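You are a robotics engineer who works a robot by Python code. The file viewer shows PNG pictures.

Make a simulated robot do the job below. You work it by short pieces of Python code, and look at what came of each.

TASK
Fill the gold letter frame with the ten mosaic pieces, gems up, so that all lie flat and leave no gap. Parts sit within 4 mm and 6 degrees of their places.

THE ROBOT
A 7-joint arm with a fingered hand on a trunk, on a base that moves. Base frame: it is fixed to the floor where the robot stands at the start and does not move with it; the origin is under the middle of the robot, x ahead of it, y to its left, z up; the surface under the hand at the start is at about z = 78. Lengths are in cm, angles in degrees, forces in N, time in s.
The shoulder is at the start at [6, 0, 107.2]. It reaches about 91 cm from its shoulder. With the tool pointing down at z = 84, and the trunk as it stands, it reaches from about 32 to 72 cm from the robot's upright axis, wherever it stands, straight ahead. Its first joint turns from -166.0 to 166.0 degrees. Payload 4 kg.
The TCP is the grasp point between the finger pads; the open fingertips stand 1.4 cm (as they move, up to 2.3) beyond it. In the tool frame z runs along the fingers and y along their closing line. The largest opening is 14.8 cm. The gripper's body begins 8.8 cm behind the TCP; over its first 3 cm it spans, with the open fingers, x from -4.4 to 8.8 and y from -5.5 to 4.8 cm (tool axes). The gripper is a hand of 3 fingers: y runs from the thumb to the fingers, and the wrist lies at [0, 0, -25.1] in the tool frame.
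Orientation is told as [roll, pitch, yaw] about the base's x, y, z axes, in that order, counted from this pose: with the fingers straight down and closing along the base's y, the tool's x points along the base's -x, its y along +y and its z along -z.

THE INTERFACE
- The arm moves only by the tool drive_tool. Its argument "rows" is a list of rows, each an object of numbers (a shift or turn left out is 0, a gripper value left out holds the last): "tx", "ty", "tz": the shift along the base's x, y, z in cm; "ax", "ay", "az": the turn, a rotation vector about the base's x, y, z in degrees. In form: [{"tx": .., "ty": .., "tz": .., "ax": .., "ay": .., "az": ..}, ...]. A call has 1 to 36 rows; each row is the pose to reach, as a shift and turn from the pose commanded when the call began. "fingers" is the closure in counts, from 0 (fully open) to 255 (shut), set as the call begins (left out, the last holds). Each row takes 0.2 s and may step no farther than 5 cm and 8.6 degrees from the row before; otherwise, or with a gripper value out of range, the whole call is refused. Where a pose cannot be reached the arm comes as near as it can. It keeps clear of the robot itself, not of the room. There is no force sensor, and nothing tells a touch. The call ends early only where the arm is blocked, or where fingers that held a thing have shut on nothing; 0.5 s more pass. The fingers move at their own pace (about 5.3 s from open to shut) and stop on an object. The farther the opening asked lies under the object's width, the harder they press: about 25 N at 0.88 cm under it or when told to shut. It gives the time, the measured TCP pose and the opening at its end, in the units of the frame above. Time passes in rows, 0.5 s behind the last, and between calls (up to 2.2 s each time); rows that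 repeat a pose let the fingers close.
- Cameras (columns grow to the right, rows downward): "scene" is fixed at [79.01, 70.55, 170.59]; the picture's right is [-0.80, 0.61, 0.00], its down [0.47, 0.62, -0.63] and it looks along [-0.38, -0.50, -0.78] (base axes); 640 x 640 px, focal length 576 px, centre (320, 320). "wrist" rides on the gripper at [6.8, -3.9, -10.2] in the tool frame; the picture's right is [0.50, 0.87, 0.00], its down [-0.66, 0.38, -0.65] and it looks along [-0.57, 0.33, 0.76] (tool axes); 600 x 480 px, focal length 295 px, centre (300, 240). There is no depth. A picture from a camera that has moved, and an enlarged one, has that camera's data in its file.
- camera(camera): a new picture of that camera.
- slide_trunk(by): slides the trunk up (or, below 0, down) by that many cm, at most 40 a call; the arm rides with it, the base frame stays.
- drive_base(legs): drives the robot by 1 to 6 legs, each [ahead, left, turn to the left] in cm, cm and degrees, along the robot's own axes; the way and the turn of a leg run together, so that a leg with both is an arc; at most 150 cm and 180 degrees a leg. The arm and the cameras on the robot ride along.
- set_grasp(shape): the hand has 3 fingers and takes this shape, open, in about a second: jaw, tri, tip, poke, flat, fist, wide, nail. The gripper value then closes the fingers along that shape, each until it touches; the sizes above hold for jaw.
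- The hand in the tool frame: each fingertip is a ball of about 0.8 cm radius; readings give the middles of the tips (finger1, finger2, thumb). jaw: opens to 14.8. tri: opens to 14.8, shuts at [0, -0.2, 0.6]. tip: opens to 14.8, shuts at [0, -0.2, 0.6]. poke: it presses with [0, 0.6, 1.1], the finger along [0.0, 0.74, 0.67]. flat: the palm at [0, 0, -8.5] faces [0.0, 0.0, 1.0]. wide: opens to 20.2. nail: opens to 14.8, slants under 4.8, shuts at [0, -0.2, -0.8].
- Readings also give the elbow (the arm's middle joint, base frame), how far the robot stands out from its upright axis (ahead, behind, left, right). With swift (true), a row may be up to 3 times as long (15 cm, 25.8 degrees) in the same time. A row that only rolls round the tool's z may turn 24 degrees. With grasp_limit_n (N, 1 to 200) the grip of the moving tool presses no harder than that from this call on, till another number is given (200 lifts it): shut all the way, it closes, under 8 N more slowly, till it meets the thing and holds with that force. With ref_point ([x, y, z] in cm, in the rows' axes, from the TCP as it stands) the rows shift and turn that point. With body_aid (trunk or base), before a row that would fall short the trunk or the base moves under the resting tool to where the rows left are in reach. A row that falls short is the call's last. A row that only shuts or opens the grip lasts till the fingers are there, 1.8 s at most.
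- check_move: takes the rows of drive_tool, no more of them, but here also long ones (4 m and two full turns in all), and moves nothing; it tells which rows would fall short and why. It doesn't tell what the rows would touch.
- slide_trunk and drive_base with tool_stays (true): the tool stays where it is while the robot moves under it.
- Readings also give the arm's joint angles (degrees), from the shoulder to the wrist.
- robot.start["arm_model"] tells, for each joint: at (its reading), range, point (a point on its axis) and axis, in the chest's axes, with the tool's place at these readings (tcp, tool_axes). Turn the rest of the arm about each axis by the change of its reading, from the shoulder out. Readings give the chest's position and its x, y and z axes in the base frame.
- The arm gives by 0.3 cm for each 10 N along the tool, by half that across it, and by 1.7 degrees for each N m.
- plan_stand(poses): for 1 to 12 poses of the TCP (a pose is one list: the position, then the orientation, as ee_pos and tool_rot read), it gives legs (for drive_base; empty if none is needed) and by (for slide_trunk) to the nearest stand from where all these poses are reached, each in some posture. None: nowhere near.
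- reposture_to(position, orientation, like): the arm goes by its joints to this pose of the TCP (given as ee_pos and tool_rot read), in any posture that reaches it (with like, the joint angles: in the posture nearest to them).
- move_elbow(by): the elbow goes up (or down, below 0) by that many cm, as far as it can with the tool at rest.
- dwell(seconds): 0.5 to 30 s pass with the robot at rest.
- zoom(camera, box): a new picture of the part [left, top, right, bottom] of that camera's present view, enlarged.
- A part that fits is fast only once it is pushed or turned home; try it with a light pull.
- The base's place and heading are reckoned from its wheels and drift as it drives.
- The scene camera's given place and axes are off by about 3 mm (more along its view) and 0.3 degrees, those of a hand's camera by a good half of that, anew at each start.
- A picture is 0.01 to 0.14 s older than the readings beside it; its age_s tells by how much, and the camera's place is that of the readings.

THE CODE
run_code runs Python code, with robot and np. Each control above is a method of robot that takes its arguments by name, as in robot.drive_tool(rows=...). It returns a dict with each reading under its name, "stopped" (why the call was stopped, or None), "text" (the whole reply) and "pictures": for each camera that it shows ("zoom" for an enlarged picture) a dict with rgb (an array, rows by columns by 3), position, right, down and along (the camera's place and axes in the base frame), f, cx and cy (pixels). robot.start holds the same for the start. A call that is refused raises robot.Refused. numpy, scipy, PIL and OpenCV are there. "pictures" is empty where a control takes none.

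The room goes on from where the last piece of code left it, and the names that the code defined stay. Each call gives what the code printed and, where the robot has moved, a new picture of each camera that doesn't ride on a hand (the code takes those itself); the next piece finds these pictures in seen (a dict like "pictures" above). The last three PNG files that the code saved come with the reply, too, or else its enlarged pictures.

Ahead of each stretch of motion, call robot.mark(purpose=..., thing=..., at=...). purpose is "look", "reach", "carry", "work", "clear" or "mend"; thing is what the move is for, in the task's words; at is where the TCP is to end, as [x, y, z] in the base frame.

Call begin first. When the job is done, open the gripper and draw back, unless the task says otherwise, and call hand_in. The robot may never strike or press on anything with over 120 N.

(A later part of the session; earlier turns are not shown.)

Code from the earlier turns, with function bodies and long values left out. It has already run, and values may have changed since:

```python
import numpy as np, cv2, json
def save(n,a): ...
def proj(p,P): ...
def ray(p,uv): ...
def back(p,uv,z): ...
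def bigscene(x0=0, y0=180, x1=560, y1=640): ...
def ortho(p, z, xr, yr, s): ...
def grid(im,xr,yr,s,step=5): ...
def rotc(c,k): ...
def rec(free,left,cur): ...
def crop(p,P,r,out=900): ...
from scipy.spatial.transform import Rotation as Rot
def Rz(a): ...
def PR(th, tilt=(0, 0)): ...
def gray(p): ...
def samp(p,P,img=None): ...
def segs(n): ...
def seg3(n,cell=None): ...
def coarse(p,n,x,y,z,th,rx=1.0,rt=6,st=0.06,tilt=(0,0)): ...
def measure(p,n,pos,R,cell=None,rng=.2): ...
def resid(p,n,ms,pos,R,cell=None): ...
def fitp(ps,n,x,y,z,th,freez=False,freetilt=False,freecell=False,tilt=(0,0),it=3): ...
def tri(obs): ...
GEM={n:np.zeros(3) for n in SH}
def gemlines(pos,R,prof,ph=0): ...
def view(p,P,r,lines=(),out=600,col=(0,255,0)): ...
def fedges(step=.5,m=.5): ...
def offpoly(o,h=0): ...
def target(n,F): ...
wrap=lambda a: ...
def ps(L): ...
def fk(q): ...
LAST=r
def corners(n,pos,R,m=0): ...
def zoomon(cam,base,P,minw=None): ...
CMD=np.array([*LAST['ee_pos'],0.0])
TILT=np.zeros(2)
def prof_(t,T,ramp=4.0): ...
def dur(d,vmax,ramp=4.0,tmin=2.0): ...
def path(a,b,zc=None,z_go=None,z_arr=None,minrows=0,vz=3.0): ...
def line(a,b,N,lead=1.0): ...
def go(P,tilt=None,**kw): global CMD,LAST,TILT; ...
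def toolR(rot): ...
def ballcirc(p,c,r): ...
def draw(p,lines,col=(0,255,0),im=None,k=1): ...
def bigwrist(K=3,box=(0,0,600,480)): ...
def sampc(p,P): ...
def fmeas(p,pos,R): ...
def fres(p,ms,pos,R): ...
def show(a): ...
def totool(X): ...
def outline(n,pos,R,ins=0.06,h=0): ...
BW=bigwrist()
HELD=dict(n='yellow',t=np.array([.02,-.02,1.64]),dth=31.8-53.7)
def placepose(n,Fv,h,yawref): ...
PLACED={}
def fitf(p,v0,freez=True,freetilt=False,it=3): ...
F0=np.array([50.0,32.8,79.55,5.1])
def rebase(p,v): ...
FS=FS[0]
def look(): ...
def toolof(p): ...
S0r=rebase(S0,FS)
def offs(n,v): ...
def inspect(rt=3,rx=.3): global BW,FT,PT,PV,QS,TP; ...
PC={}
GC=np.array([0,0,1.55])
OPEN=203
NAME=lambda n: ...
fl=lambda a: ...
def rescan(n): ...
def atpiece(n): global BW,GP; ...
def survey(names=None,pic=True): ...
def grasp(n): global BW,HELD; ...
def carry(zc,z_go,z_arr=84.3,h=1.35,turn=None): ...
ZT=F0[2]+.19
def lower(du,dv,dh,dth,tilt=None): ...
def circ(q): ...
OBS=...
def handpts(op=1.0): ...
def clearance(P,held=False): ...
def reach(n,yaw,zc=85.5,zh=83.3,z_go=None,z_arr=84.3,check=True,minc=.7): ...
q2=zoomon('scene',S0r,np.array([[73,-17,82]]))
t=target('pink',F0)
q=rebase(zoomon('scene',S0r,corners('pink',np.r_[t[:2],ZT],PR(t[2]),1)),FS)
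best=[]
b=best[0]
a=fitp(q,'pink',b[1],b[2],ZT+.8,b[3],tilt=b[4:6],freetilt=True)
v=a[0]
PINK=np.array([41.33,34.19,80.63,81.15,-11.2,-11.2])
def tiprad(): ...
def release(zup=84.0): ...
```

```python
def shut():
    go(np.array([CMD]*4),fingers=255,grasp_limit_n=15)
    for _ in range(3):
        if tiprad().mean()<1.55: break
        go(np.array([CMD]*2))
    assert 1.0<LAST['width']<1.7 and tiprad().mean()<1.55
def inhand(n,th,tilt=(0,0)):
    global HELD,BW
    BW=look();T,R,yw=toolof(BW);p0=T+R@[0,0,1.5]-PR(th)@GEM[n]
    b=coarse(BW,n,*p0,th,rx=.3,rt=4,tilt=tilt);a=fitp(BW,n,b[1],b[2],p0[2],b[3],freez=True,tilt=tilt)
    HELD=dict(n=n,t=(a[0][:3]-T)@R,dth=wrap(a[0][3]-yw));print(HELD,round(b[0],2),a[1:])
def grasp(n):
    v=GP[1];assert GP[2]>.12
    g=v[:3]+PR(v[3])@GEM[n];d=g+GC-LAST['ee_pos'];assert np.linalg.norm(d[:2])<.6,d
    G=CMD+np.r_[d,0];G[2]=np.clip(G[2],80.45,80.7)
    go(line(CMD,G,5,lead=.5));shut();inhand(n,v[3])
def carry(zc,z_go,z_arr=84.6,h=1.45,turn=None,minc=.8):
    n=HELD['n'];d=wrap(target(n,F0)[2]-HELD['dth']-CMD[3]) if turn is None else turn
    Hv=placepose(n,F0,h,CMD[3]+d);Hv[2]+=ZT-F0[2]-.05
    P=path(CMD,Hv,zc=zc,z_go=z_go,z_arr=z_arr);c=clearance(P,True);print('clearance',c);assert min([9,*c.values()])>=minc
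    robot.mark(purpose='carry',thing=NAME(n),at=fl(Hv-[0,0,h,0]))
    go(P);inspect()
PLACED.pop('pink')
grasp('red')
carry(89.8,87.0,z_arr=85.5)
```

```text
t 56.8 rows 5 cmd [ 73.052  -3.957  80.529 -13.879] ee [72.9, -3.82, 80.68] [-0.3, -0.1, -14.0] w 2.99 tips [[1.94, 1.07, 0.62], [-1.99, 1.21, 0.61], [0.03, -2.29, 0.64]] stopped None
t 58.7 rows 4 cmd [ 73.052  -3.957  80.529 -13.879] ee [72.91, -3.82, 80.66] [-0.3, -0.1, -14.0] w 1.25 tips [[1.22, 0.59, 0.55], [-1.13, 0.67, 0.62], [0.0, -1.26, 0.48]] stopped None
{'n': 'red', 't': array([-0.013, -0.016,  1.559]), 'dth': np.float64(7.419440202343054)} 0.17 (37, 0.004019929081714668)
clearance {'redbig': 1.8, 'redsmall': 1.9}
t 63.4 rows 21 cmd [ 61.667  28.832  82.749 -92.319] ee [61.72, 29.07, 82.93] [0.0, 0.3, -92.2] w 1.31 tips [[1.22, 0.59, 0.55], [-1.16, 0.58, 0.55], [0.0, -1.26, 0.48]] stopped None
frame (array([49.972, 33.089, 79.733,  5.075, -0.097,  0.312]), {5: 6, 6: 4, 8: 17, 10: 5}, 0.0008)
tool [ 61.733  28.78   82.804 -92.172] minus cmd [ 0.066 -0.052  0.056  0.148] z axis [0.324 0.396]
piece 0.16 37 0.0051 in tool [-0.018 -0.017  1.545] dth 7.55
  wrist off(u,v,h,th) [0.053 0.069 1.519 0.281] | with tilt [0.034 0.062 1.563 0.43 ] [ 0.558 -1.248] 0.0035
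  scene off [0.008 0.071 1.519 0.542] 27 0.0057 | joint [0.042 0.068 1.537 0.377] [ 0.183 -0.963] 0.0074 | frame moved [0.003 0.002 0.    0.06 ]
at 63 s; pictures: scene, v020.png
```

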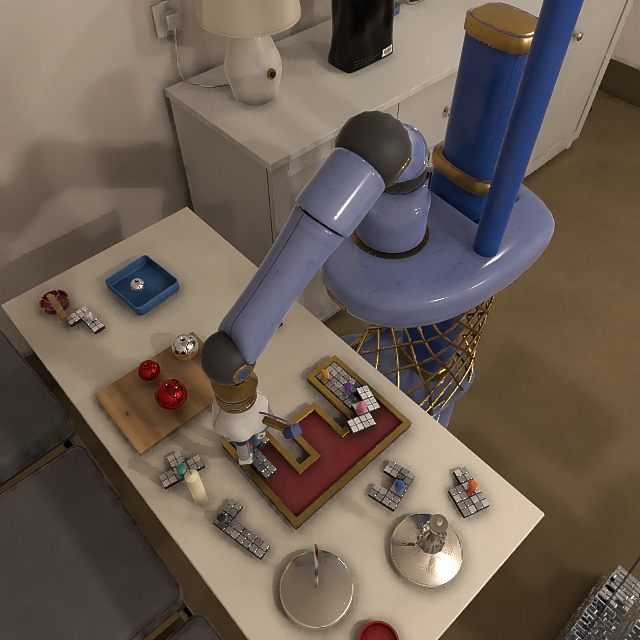

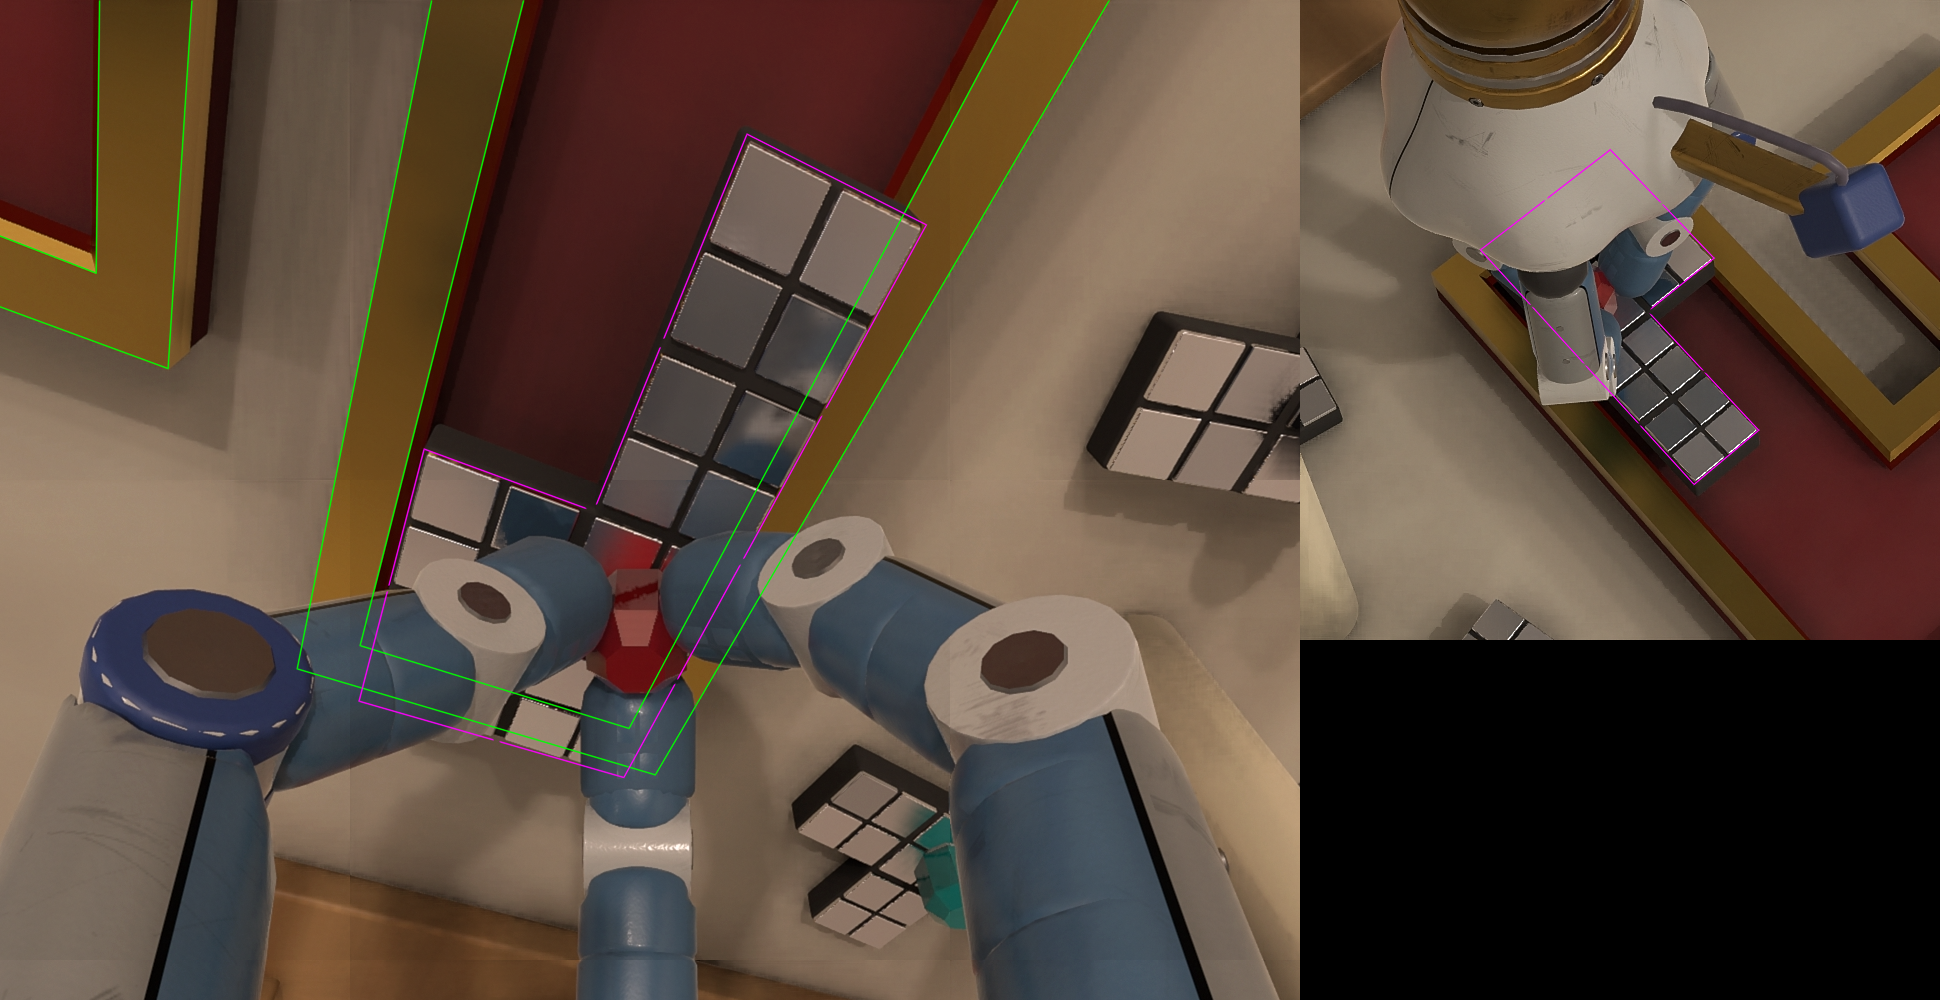

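```python
lower(-.01,-.055,-1.57,-.5)
```

```text
t 64.6 rows 6 cmd [ 61.611  28.837  81.179 -92.819] ee [61.66, 29.0, 81.36] [-0.1, 0.2, -92.7] w 1.32 tips [[1.22, 0.59, 0.55], [-1.16, 0.58, 0.55], [0.0, -1.26, 0.48]] stopped None
frame (array([49.917, 32.931, 79.752,  5.07 , -0.249,  0.312]), {5: 3, 6: 5, 8: 15, 9: 4, 10: 11}, 0.0021)
tool [ 61.736  28.867  81.205 -92.667] minus cmd [0.125 0.03  0.026 0.152] z axis [0.222 0.453]
piece 0.16 36 0.0037 in tool [-0.02  -0.038  1.498] dth 7.67
  wrist off(u,v,h,th) [-0.036  0.056 -0.034 -0.097] | with tilt [-0.042  0.054 -0.022 -0.057] [ 0.144 -0.158] 0.0031
  scene off [-0.077  0.057 -0.034 -0.105] 29 0.0031 | joint [-0.041  0.056 -0.036 -0.124] [-0.212  0.184] 0.0097 | frame moved [ 0.002 -0.002  0.     0.075]
at 65 s; pictures: scene, v021.png
```

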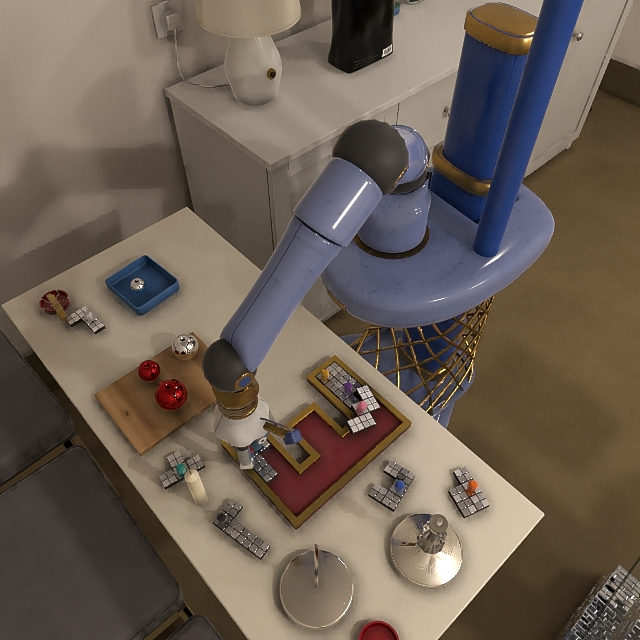

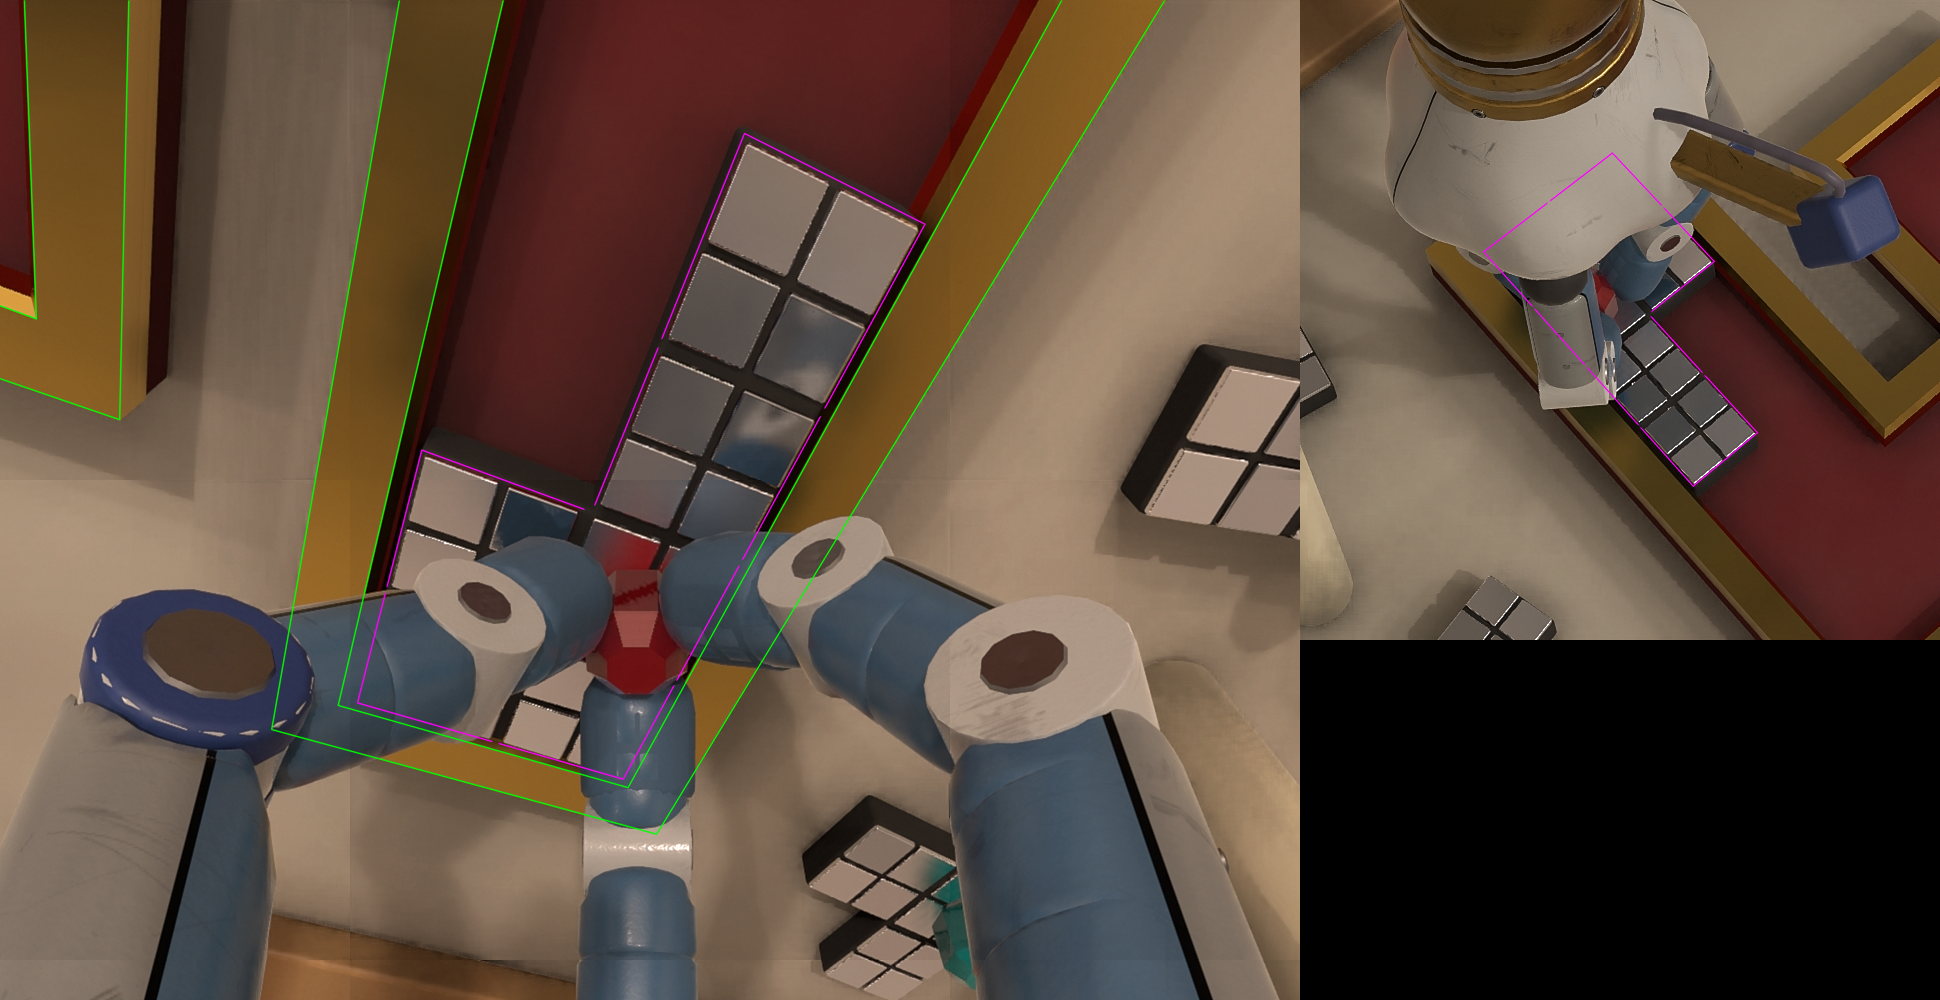

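```python
release()
Rp=PR(PINK[3],PINK[4:6]);nrm=Rp[:,2];yaw=PINK[3]-112.5
tl=(Rz(-yaw)@[*PINK[4:6],0])[:2]
Hh=np.r_[PINK[:3]+4.3*nrm,yaw]
P=path(CMD,Hh,zc=86.5,z_arr=85.5);print(clearance(P),tl,nrm)
robot.mark(purpose='mend',thing=NAME('pink'),at=fl(PINK[:3]+1.55*nrm))
P=path(CMD,Hh,zc=86.5,z_arr=85.5,minrows=13)
go(P,tilt=tl)
BW=look()
b=coarse(BW,'pink',*PINK[:4],rx=.5,rt=2,tilt=PINK[4:6]);a=fitp(BW,'pink',b[1],b[2],PINK[2],b[3],tilt=PINK[4:6],freez=True,freetilt=True);print(b,a,totool(a[0][:3]),PR(a[0][3],a[0][4:6])[:,2]@toolR(LAST['tool_rot']))
v=a[0];show(draw(BW,outline('pink',v[:3],PR(v[3],v[4:6])),(255,0,255))[::2,::2])
survey(['red'],pic=False)
```

```text
t 66.1 rows 1 cmd [ 61.611  28.837  81.179 -92.819] ee [61.72, 29.08, 81.24] [-0.1, 0.3, -92.7] w 3.35 tips [[1.96, 1.05, 0.59], [-2.14, 1.2, 0.48], [0.05, -2.14, 0.49]] stopped None
t 67.4 rows 4 cmd [ 61.611  28.837  84.    -92.819] ee [61.8, 28.91, 84.11] [-0.1, 0.3, -92.7] w 3.03 tips [[2.03, 1.24, 0.53], [-1.98, 1.13, 0.58], [0.06, -2.38, 0.61]] stopped None
{} [ -3.738 -15.392] [-0.193  0.193  0.962]
t 70.8 rows 15 cmd [ 40.5    35.02   84.767 -31.35 ] ee [40.48, 35.1, 84.97] [-3.6, -15.5, -30.9] w 3.03 tips [[2.03, 1.24, 0.53], [-1.98, 1.13, 0.58], [0.06, -2.38, 0.61]] stopped None
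(np.float32(0.21610598), np.float64(41.489999999999995), np.float64(34.23), np.float64(81.15)) (array([ 41.274,  34.301,  80.873,  81.241, -11.304, -11.424,   2.5  ]), 41, 0.0037329691766179174) [ 0.043 -0.011  4.249] [ 0.002  0.003 -1.   ]
   red 0.35 [-0.031 -0.053  0.    -0.07 ] 66 0.0034 tilt [-0.22  -0.259]
   frame moved [ 0.001 -0.003  0.     0.01 ]
at 71 s; pictures: scene, v022.png
```

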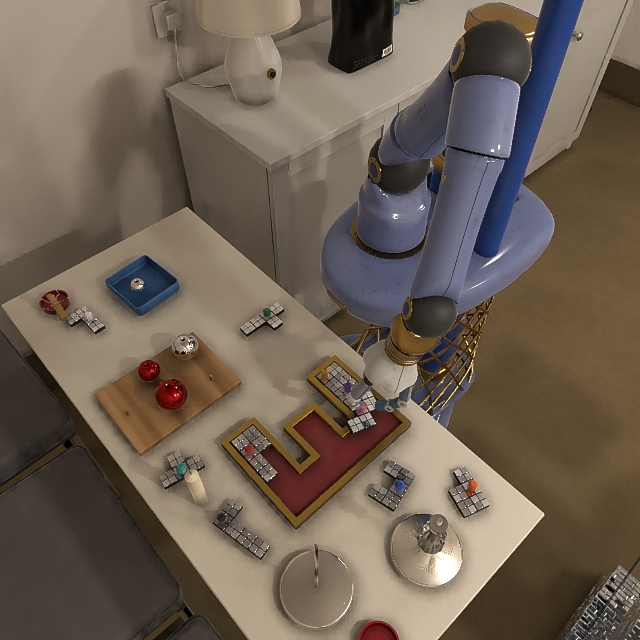

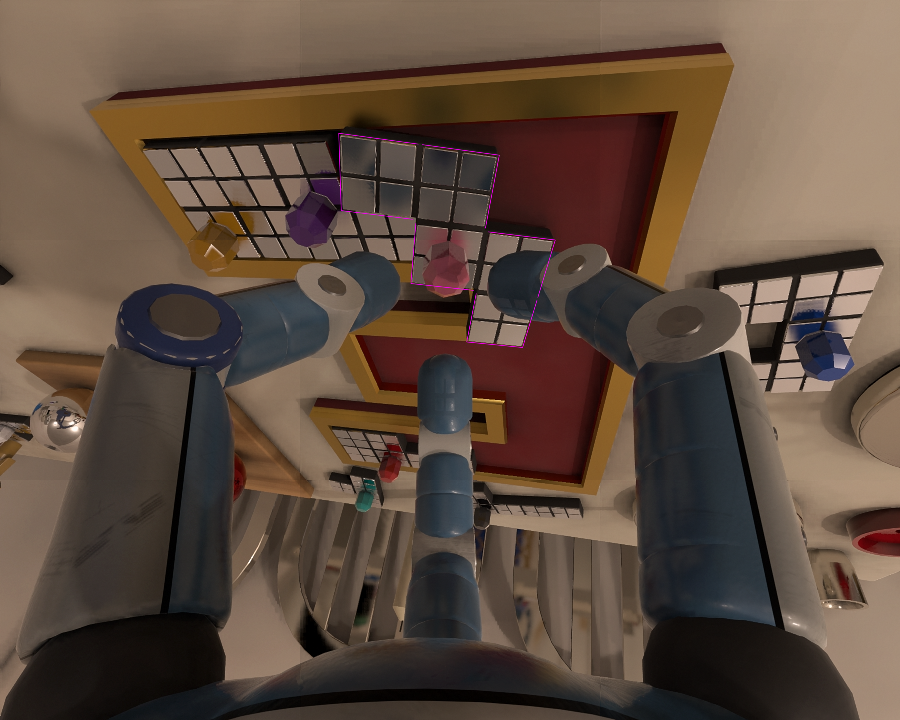

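```python
G=CMD+np.r_[toolR(LAST['tool_rot'])@(totool(v[:3])-[0,0,1.58]),0]
go(line(CMD,G,5));shut()
inhand('pink',v[3],tilt=v[4:6])
HELD['dth']=HELD['dth']+wrap(toolof(BW)[2]-CMD[3])*0.5
Hv=placepose('pink',F0,1.45,CMD[3]+14);Hv[2]+=ZT-F0[2]-.05;print(CMD,Hv)
# lift 1.5 cm, level and turn in the air, settle to the hover height
N=10;t=np.arange(1,N+1.);s=prof_(t-2,6,99)
P=CMD+np.outer(s,Hv-CMD);P[:,2]=CMD[2]+1.6*prof_(t,4,99)-(CMD[2]+1.6-Hv[2])*prof_(t-6,4,99)
def go2(P,TL):
    global CMD,LAST,TILT
    Rc=lambda yaw,tl:Rot.from_rotvec(np.radians([0,0,yaw]))*Rot.from_rotvec(np.radians([tl[0],tl[1],0]))
    R0=Rc(CMD[3],TILT)
    rows=[{k:round(float(x),4) for k,x in zip(('tx','ty','tz','ax','ay','az'),[*(q[:3]-CMD[:3]),*np.degrees((Rc(q[3],tl)*R0.inv()).as_rotvec())])} for q,tl in zip(P,TL)]
    r=robot.drive_tool(rows=rows);CMD=np.array(P[-1]);TILT=np.array(TL[-1]);LAST=r;print(r['t'],r['ee_pos'],r['tool_rot'],r['width'],r['stopped']);assert not r['stopped']
go2(P,np.outer(1-s,TILT))
inspect()
```

```text
t 71.9 rows 5 cmd [ 40.984  34.522  82.19  -31.35 ] ee [40.91, 34.45, 82.35] [-3.6, -15.5, -30.9] w 3.03 tips [[2.03, 1.24, 0.53], [-1.98, 1.13, 0.58], [0.06, -2.38, 0.61]] stopped None
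t 73.7 rows 4 cmd [ 40.984  34.522  82.19  -31.35 ] ee [40.89, 34.48, 82.32] [-3.6, -15.4, -30.9] w 1.2 tips [[1.07, 0.57, 0.62], [-1.2, 0.68, 0.57], [-0.06, -1.36, 0.69]] stopped None
{'n': 'pink', 't': array([-0.056, -0.029,  1.454]), 'dth': np.float64(111.28313328126455)} 0.24 (36, 0.0038345269355488654)
[ 40.984  34.522  82.19  -31.35 ] [ 41.017  34.556  82.644 -16.409]
76.0 [41.05, 34.79, 82.95] [0.2, 0.0, -16.3] 1.21 None
frame (array([50.047, 32.975, 79.769,  5.106,  0.065,  0.064]), {0: 24, 1: 6, 2: 3, 4: 7, 6: 12, 8: 20, 10: 19, 11: 43}, 0.0008)
tool [ 41.001  34.619  82.719 -16.305] minus cmd [-0.017  0.063  0.074  0.104] z axis [0.122 0.126]
piece 0.25 36 0.0031 in tool [-0.062 -0.031  1.455] dth 111.6
  wrist off(u,v,h,th) [-0.064 -0.002  1.524  0.198] | with tilt [-0.065  0.012  1.503  0.23 ] [-0.093 -0.348] 0.0021
  scene off [-0.097  0.044  1.524  0.248] 29 0.0051 | joint [-0.073  0.027  1.474  0.311] [ 0.025 -0.444] 0.004 | frame moved [-0.001 -0.001  0.    -0.006]
    yellow 0.33 [ 0.008 -0.012  0.     0.191] 26 0.0042
    purple 0.29 [0.114 0.001 0.    0.178] 34 0.0046
    red 0.18 [-0.033 -0.099  0.    -0.013] 33 0.0052
at 76 s; pictures: scene, v023.png
```

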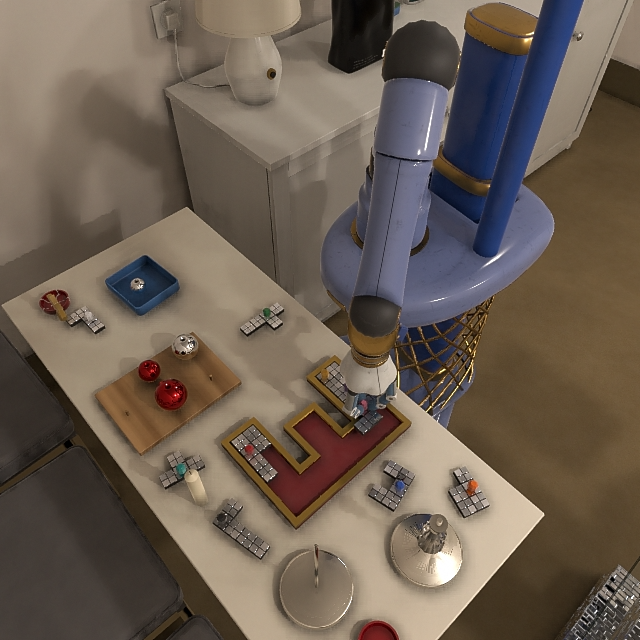

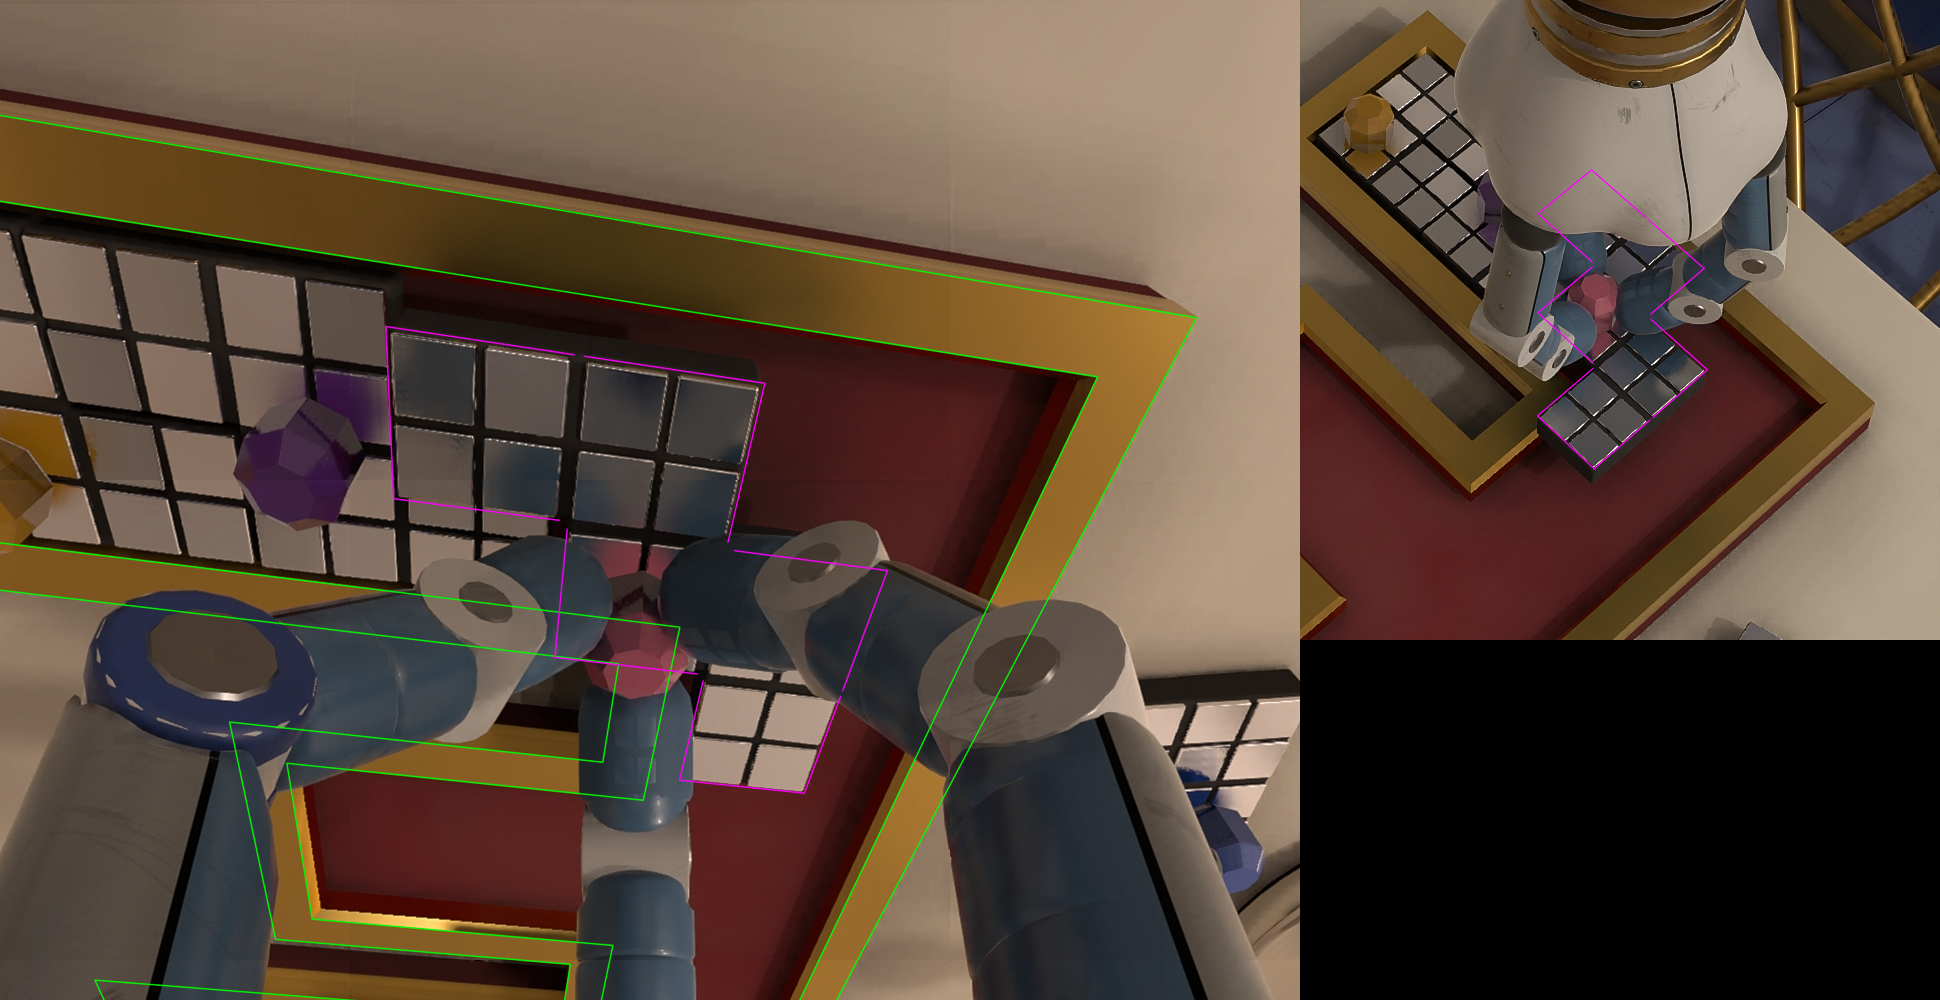

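```python
lower(.095,-.02,-1.53,-.27)
```

```text
t 77.7 rows 6 cmd [ 41.006  34.46   81.114 -16.679] ee [40.98, 34.5, 81.32] [0.1, -0.1, -16.8] w 1.3 tips [[1.07, 0.57, 0.62], [-1.2, 0.68, 0.57], [0.0, -1.32, 0.49]] stopped None
frame (array([49.971, 32.796, 79.69 ,  5.133, -0.048,  0.007]), {0: 29, 1: 3, 2: 2, 4: 11, 6: 12, 8: 20, 10: 4, 11: 39}, 0.0008)
tool [ 41.01   34.507  81.18  -16.831] minus cmd [ 0.004  0.048  0.066 -0.152] z axis [0.132 0.114]
piece 0.25 37 0.0038 in tool [-0.072 -0.026  1.436] dth 111.61
  wrist off(u,v,h,th) [ 0.049  0.008  0.005 -0.317] | with tilt [ 0.048  0.01   0.008 -0.341] [-0.408 -0.385] 0.0019
  scene off [ 0.022  0.034  0.005 -0.28 ] 29 0.0046 | joint [ 0.04   0.025 -0.021 -0.229] [-0.186 -0.359] 0.005 | frame moved [0.001 0.002 0.    0.006]
    yellow 0.32 [ 0.01  -0.014  0.     0.157] 26 0.0043
    purple 0.24 [0.116 0.    0.    0.156] 26 0.0041
    red 0.18 [-0.034 -0.107  0.     0.008] 34 0.0046
at 78 s; pictures: scene, v024.png
```

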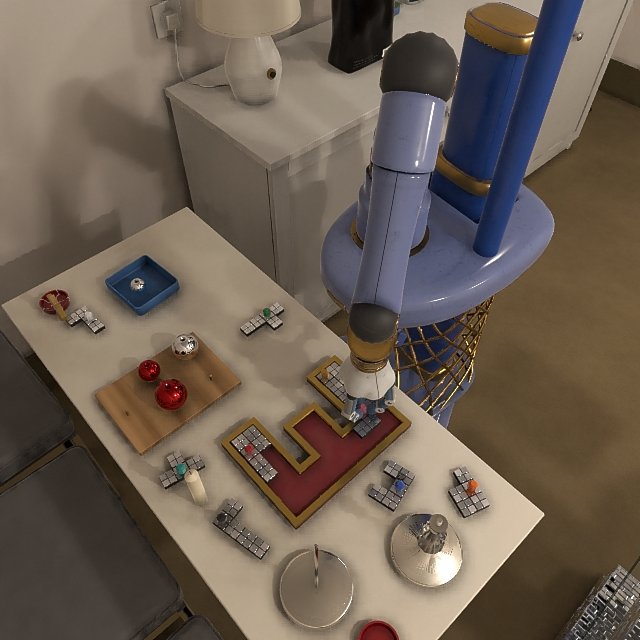

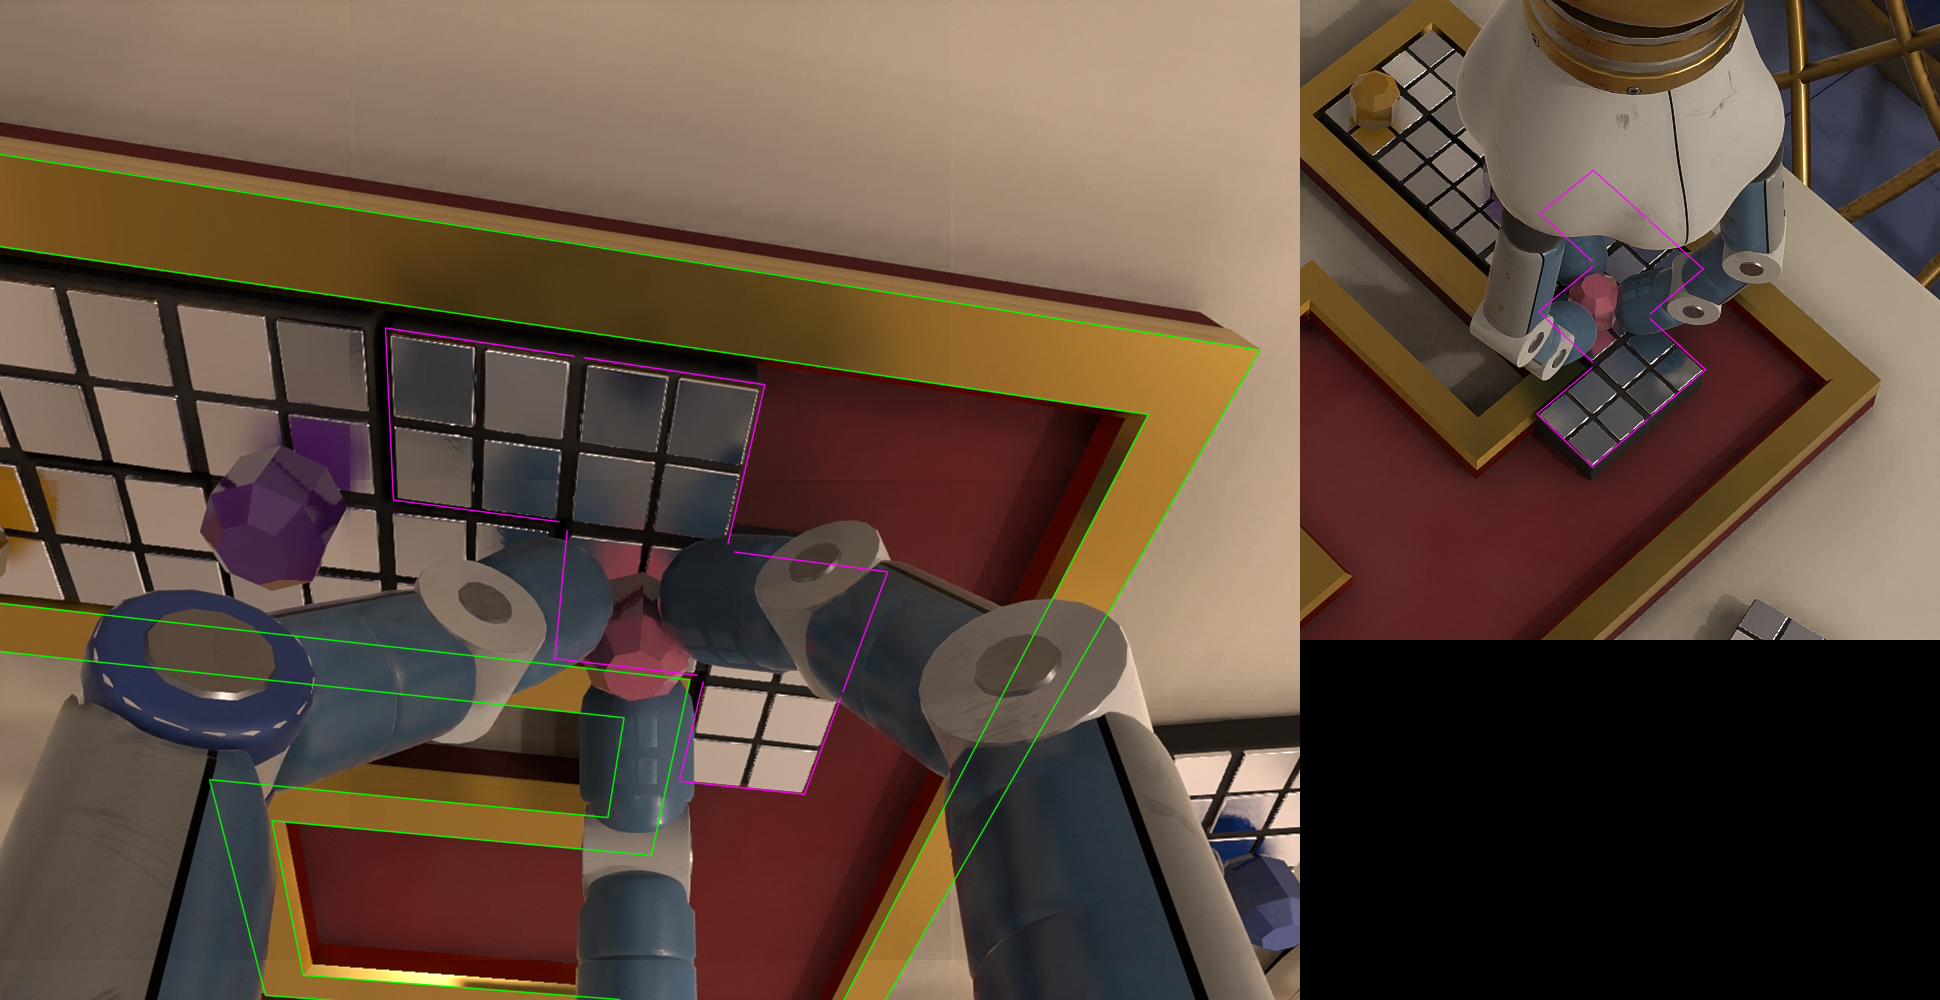

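```python
release()
reach('white',-112.7,zc=88.5,z_arr=85.5)
survey()
```

```text
t 79.2 rows 1 cmd [ 41.006  34.46   81.114 -16.679] ee [40.96, 34.54, 81.3] [0.1, 0.0, -16.8] w 3.31 tips [[1.83, 1.11, 0.44], [-1.58, 0.93, 0.36], [0.02, -2.15, 0.45]] stopped None
t 80.1 rows 2 cmd [ 41.006  34.46   81.114 -16.679] ee [41.03, 34.59, 81.25] [0.1, -0.1, -16.8] w 2.92 tips [[1.98, 1.23, 0.64], [-2.06, 1.2, 0.62], [0.02, -2.33, 0.63]] stopped None
t 81.2 rows 4 cmd [ 41.006  34.46   84.    -16.679] ee [40.96, 34.52, 84.05] [0.2, -0.1, -16.7] w 2.9 tips [[1.98, 1.23, 0.64], [-2.06, 1.24, 0.61], [0.02, -2.33, 0.63]] stopped None
rescan white [  0.3   71.31 -16.17   7.27]
yaw -112.73295300314967 clearance {'silver': 2.6, 'tray': 1.4, 'star': 1.4}
t 86.0 rows 22 cmd [  71.252  -16.173   83.3   -112.733] ee [71.32, -15.92, 83.48] [0.2, 0.2, -112.7] w 2.9 tips [[1.98, 1.23, 0.64], [-2.06, 1.24, 0.61], [0.02, -2.33, 0.63]] stopped None
seen 0.27 [ 71.286 -16.03   79.      7.331] (33, 0.0038463794997147804) free z [ 71.281 -16.005  79.049   7.292] (33, 0.003944614023487669) scene [ 71.252 -16.173  79.      7.267]
   yellow 0.26 [0.005 0.001 0.    0.18 ] 25 0.0053 tilt [ 0.048 -0.046]
   purple 0.31 [0.101 0.01  0.    0.158] 36 0.0044 tilt [0.12  0.255]
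   red 0.35 [-0.032 -0.053  0.    -0.07 ] 66 0.0036 tilt [-0.175 -0.153]
   pink 0.34 [ 0.068 -0.089  0.     0.239] 49 0.003 tilt [-0.07  -0.086]
   frame moved [ 0.001 -0.003  0.     0.007]
at 86 s; pictures: scene, v025.png, v026.png
```

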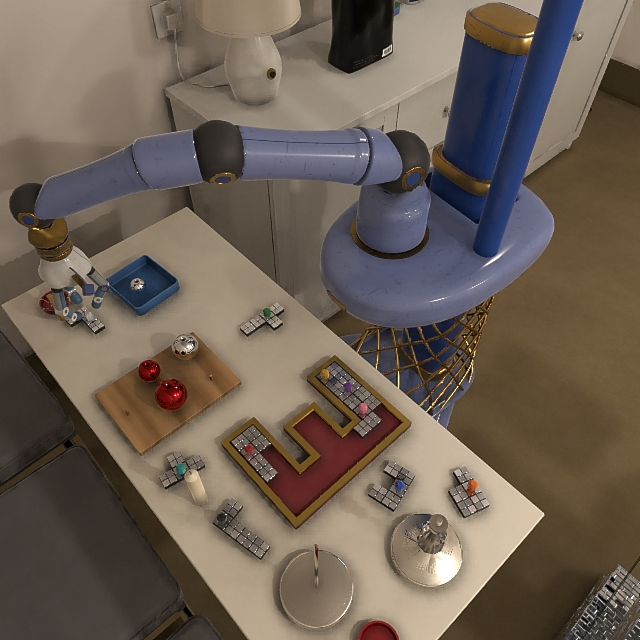

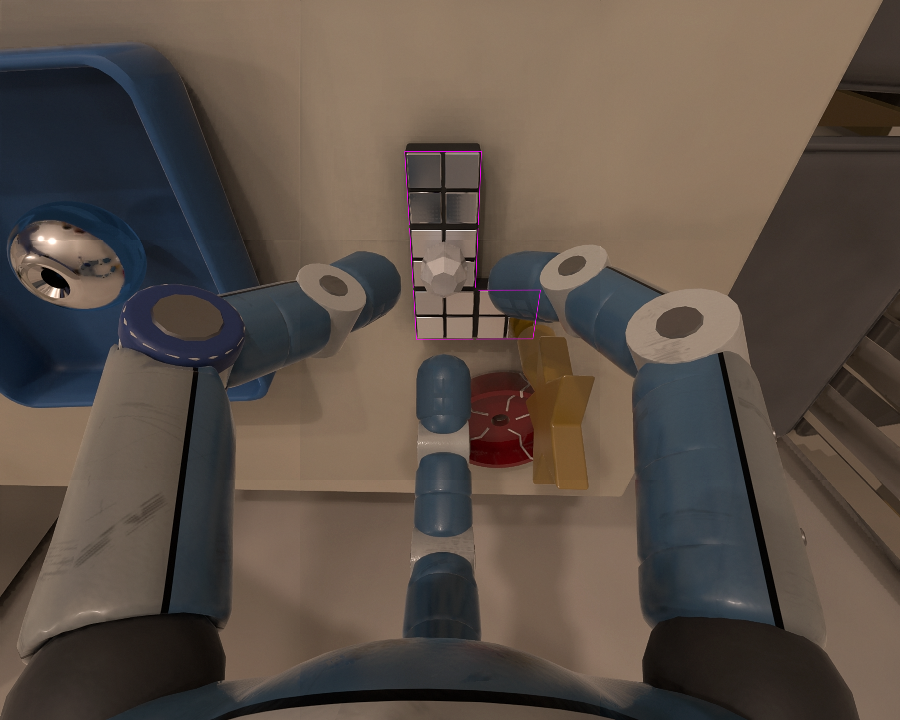

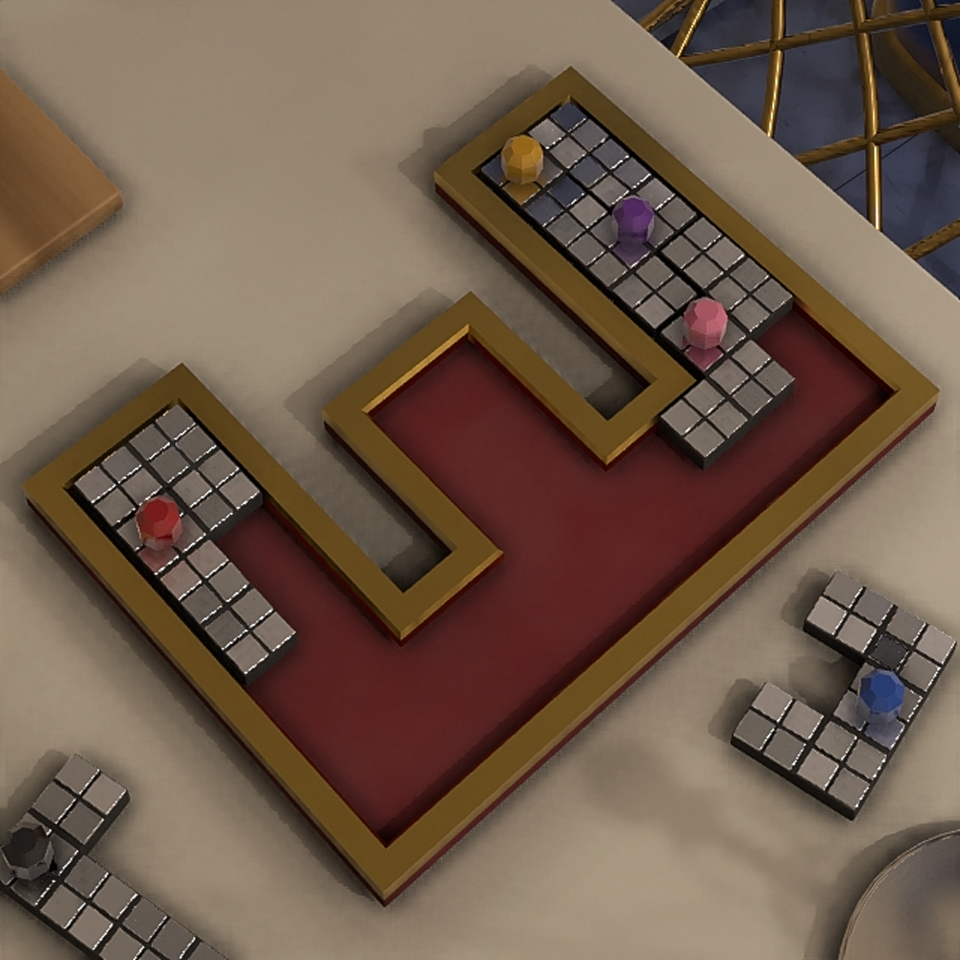

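```python
v=GP[1];Rw=PR(v[3]);c=v[:3]+Rw@[3.624,3.822,.195]
q=zoomon('wrist',BW['base'],np.array([c]));q.update({k:BW[k] for k in('position','right','down','along')})
t=np.linspace(0,2*np.pi,720);a1=draw(q,[circ([*c,.79])]+outline('white',v[:3],Rw),k=1.5)
g=v[:3];d=g+GC-LAST['ee_pos'];G=CMD+np.r_[d,0];G[2]=80.52;P=line(CMD,G,5,lead=.5);print(clearance(P))
show(np.hstack([cv2.resize(q['rgb'],None,fx=1.5,fy=1.5),a1]))
go(P)
B=look();q=zoomon('wrist',B['base'],np.array([c]));q2=zoomon('scene',S0r,np.array([[73,-17,82]]))
show(np.hstack([cv2.resize(q['rgb'],(800,640)),q2['rgb']]))
a=fitp(B,'white',*coarse(B,'white',*v[:4],rx=.3,rt=1)[1:3],v[2],v[3],freez=True);print(totool(a[0][:3]),a[1:])
```

```text
{'tray': 0.1, 'star': 1.3}
t 87.5 rows 5 cmd [  71.214  -16.258   80.52  -112.733] ee [71.2, -16.0, 80.62] [0.2, 0.2, -112.7] w 2.9 tips [[1.98, 1.23, 0.64], [-2.06, 1.24, 0.61], [0.02, -2.33, 0.63]] stopped None
[-0.027  0.032  1.59 ] (32, 0.003994638420313938)
at 87 s; pictures: scene, v027.png, v028.png
```

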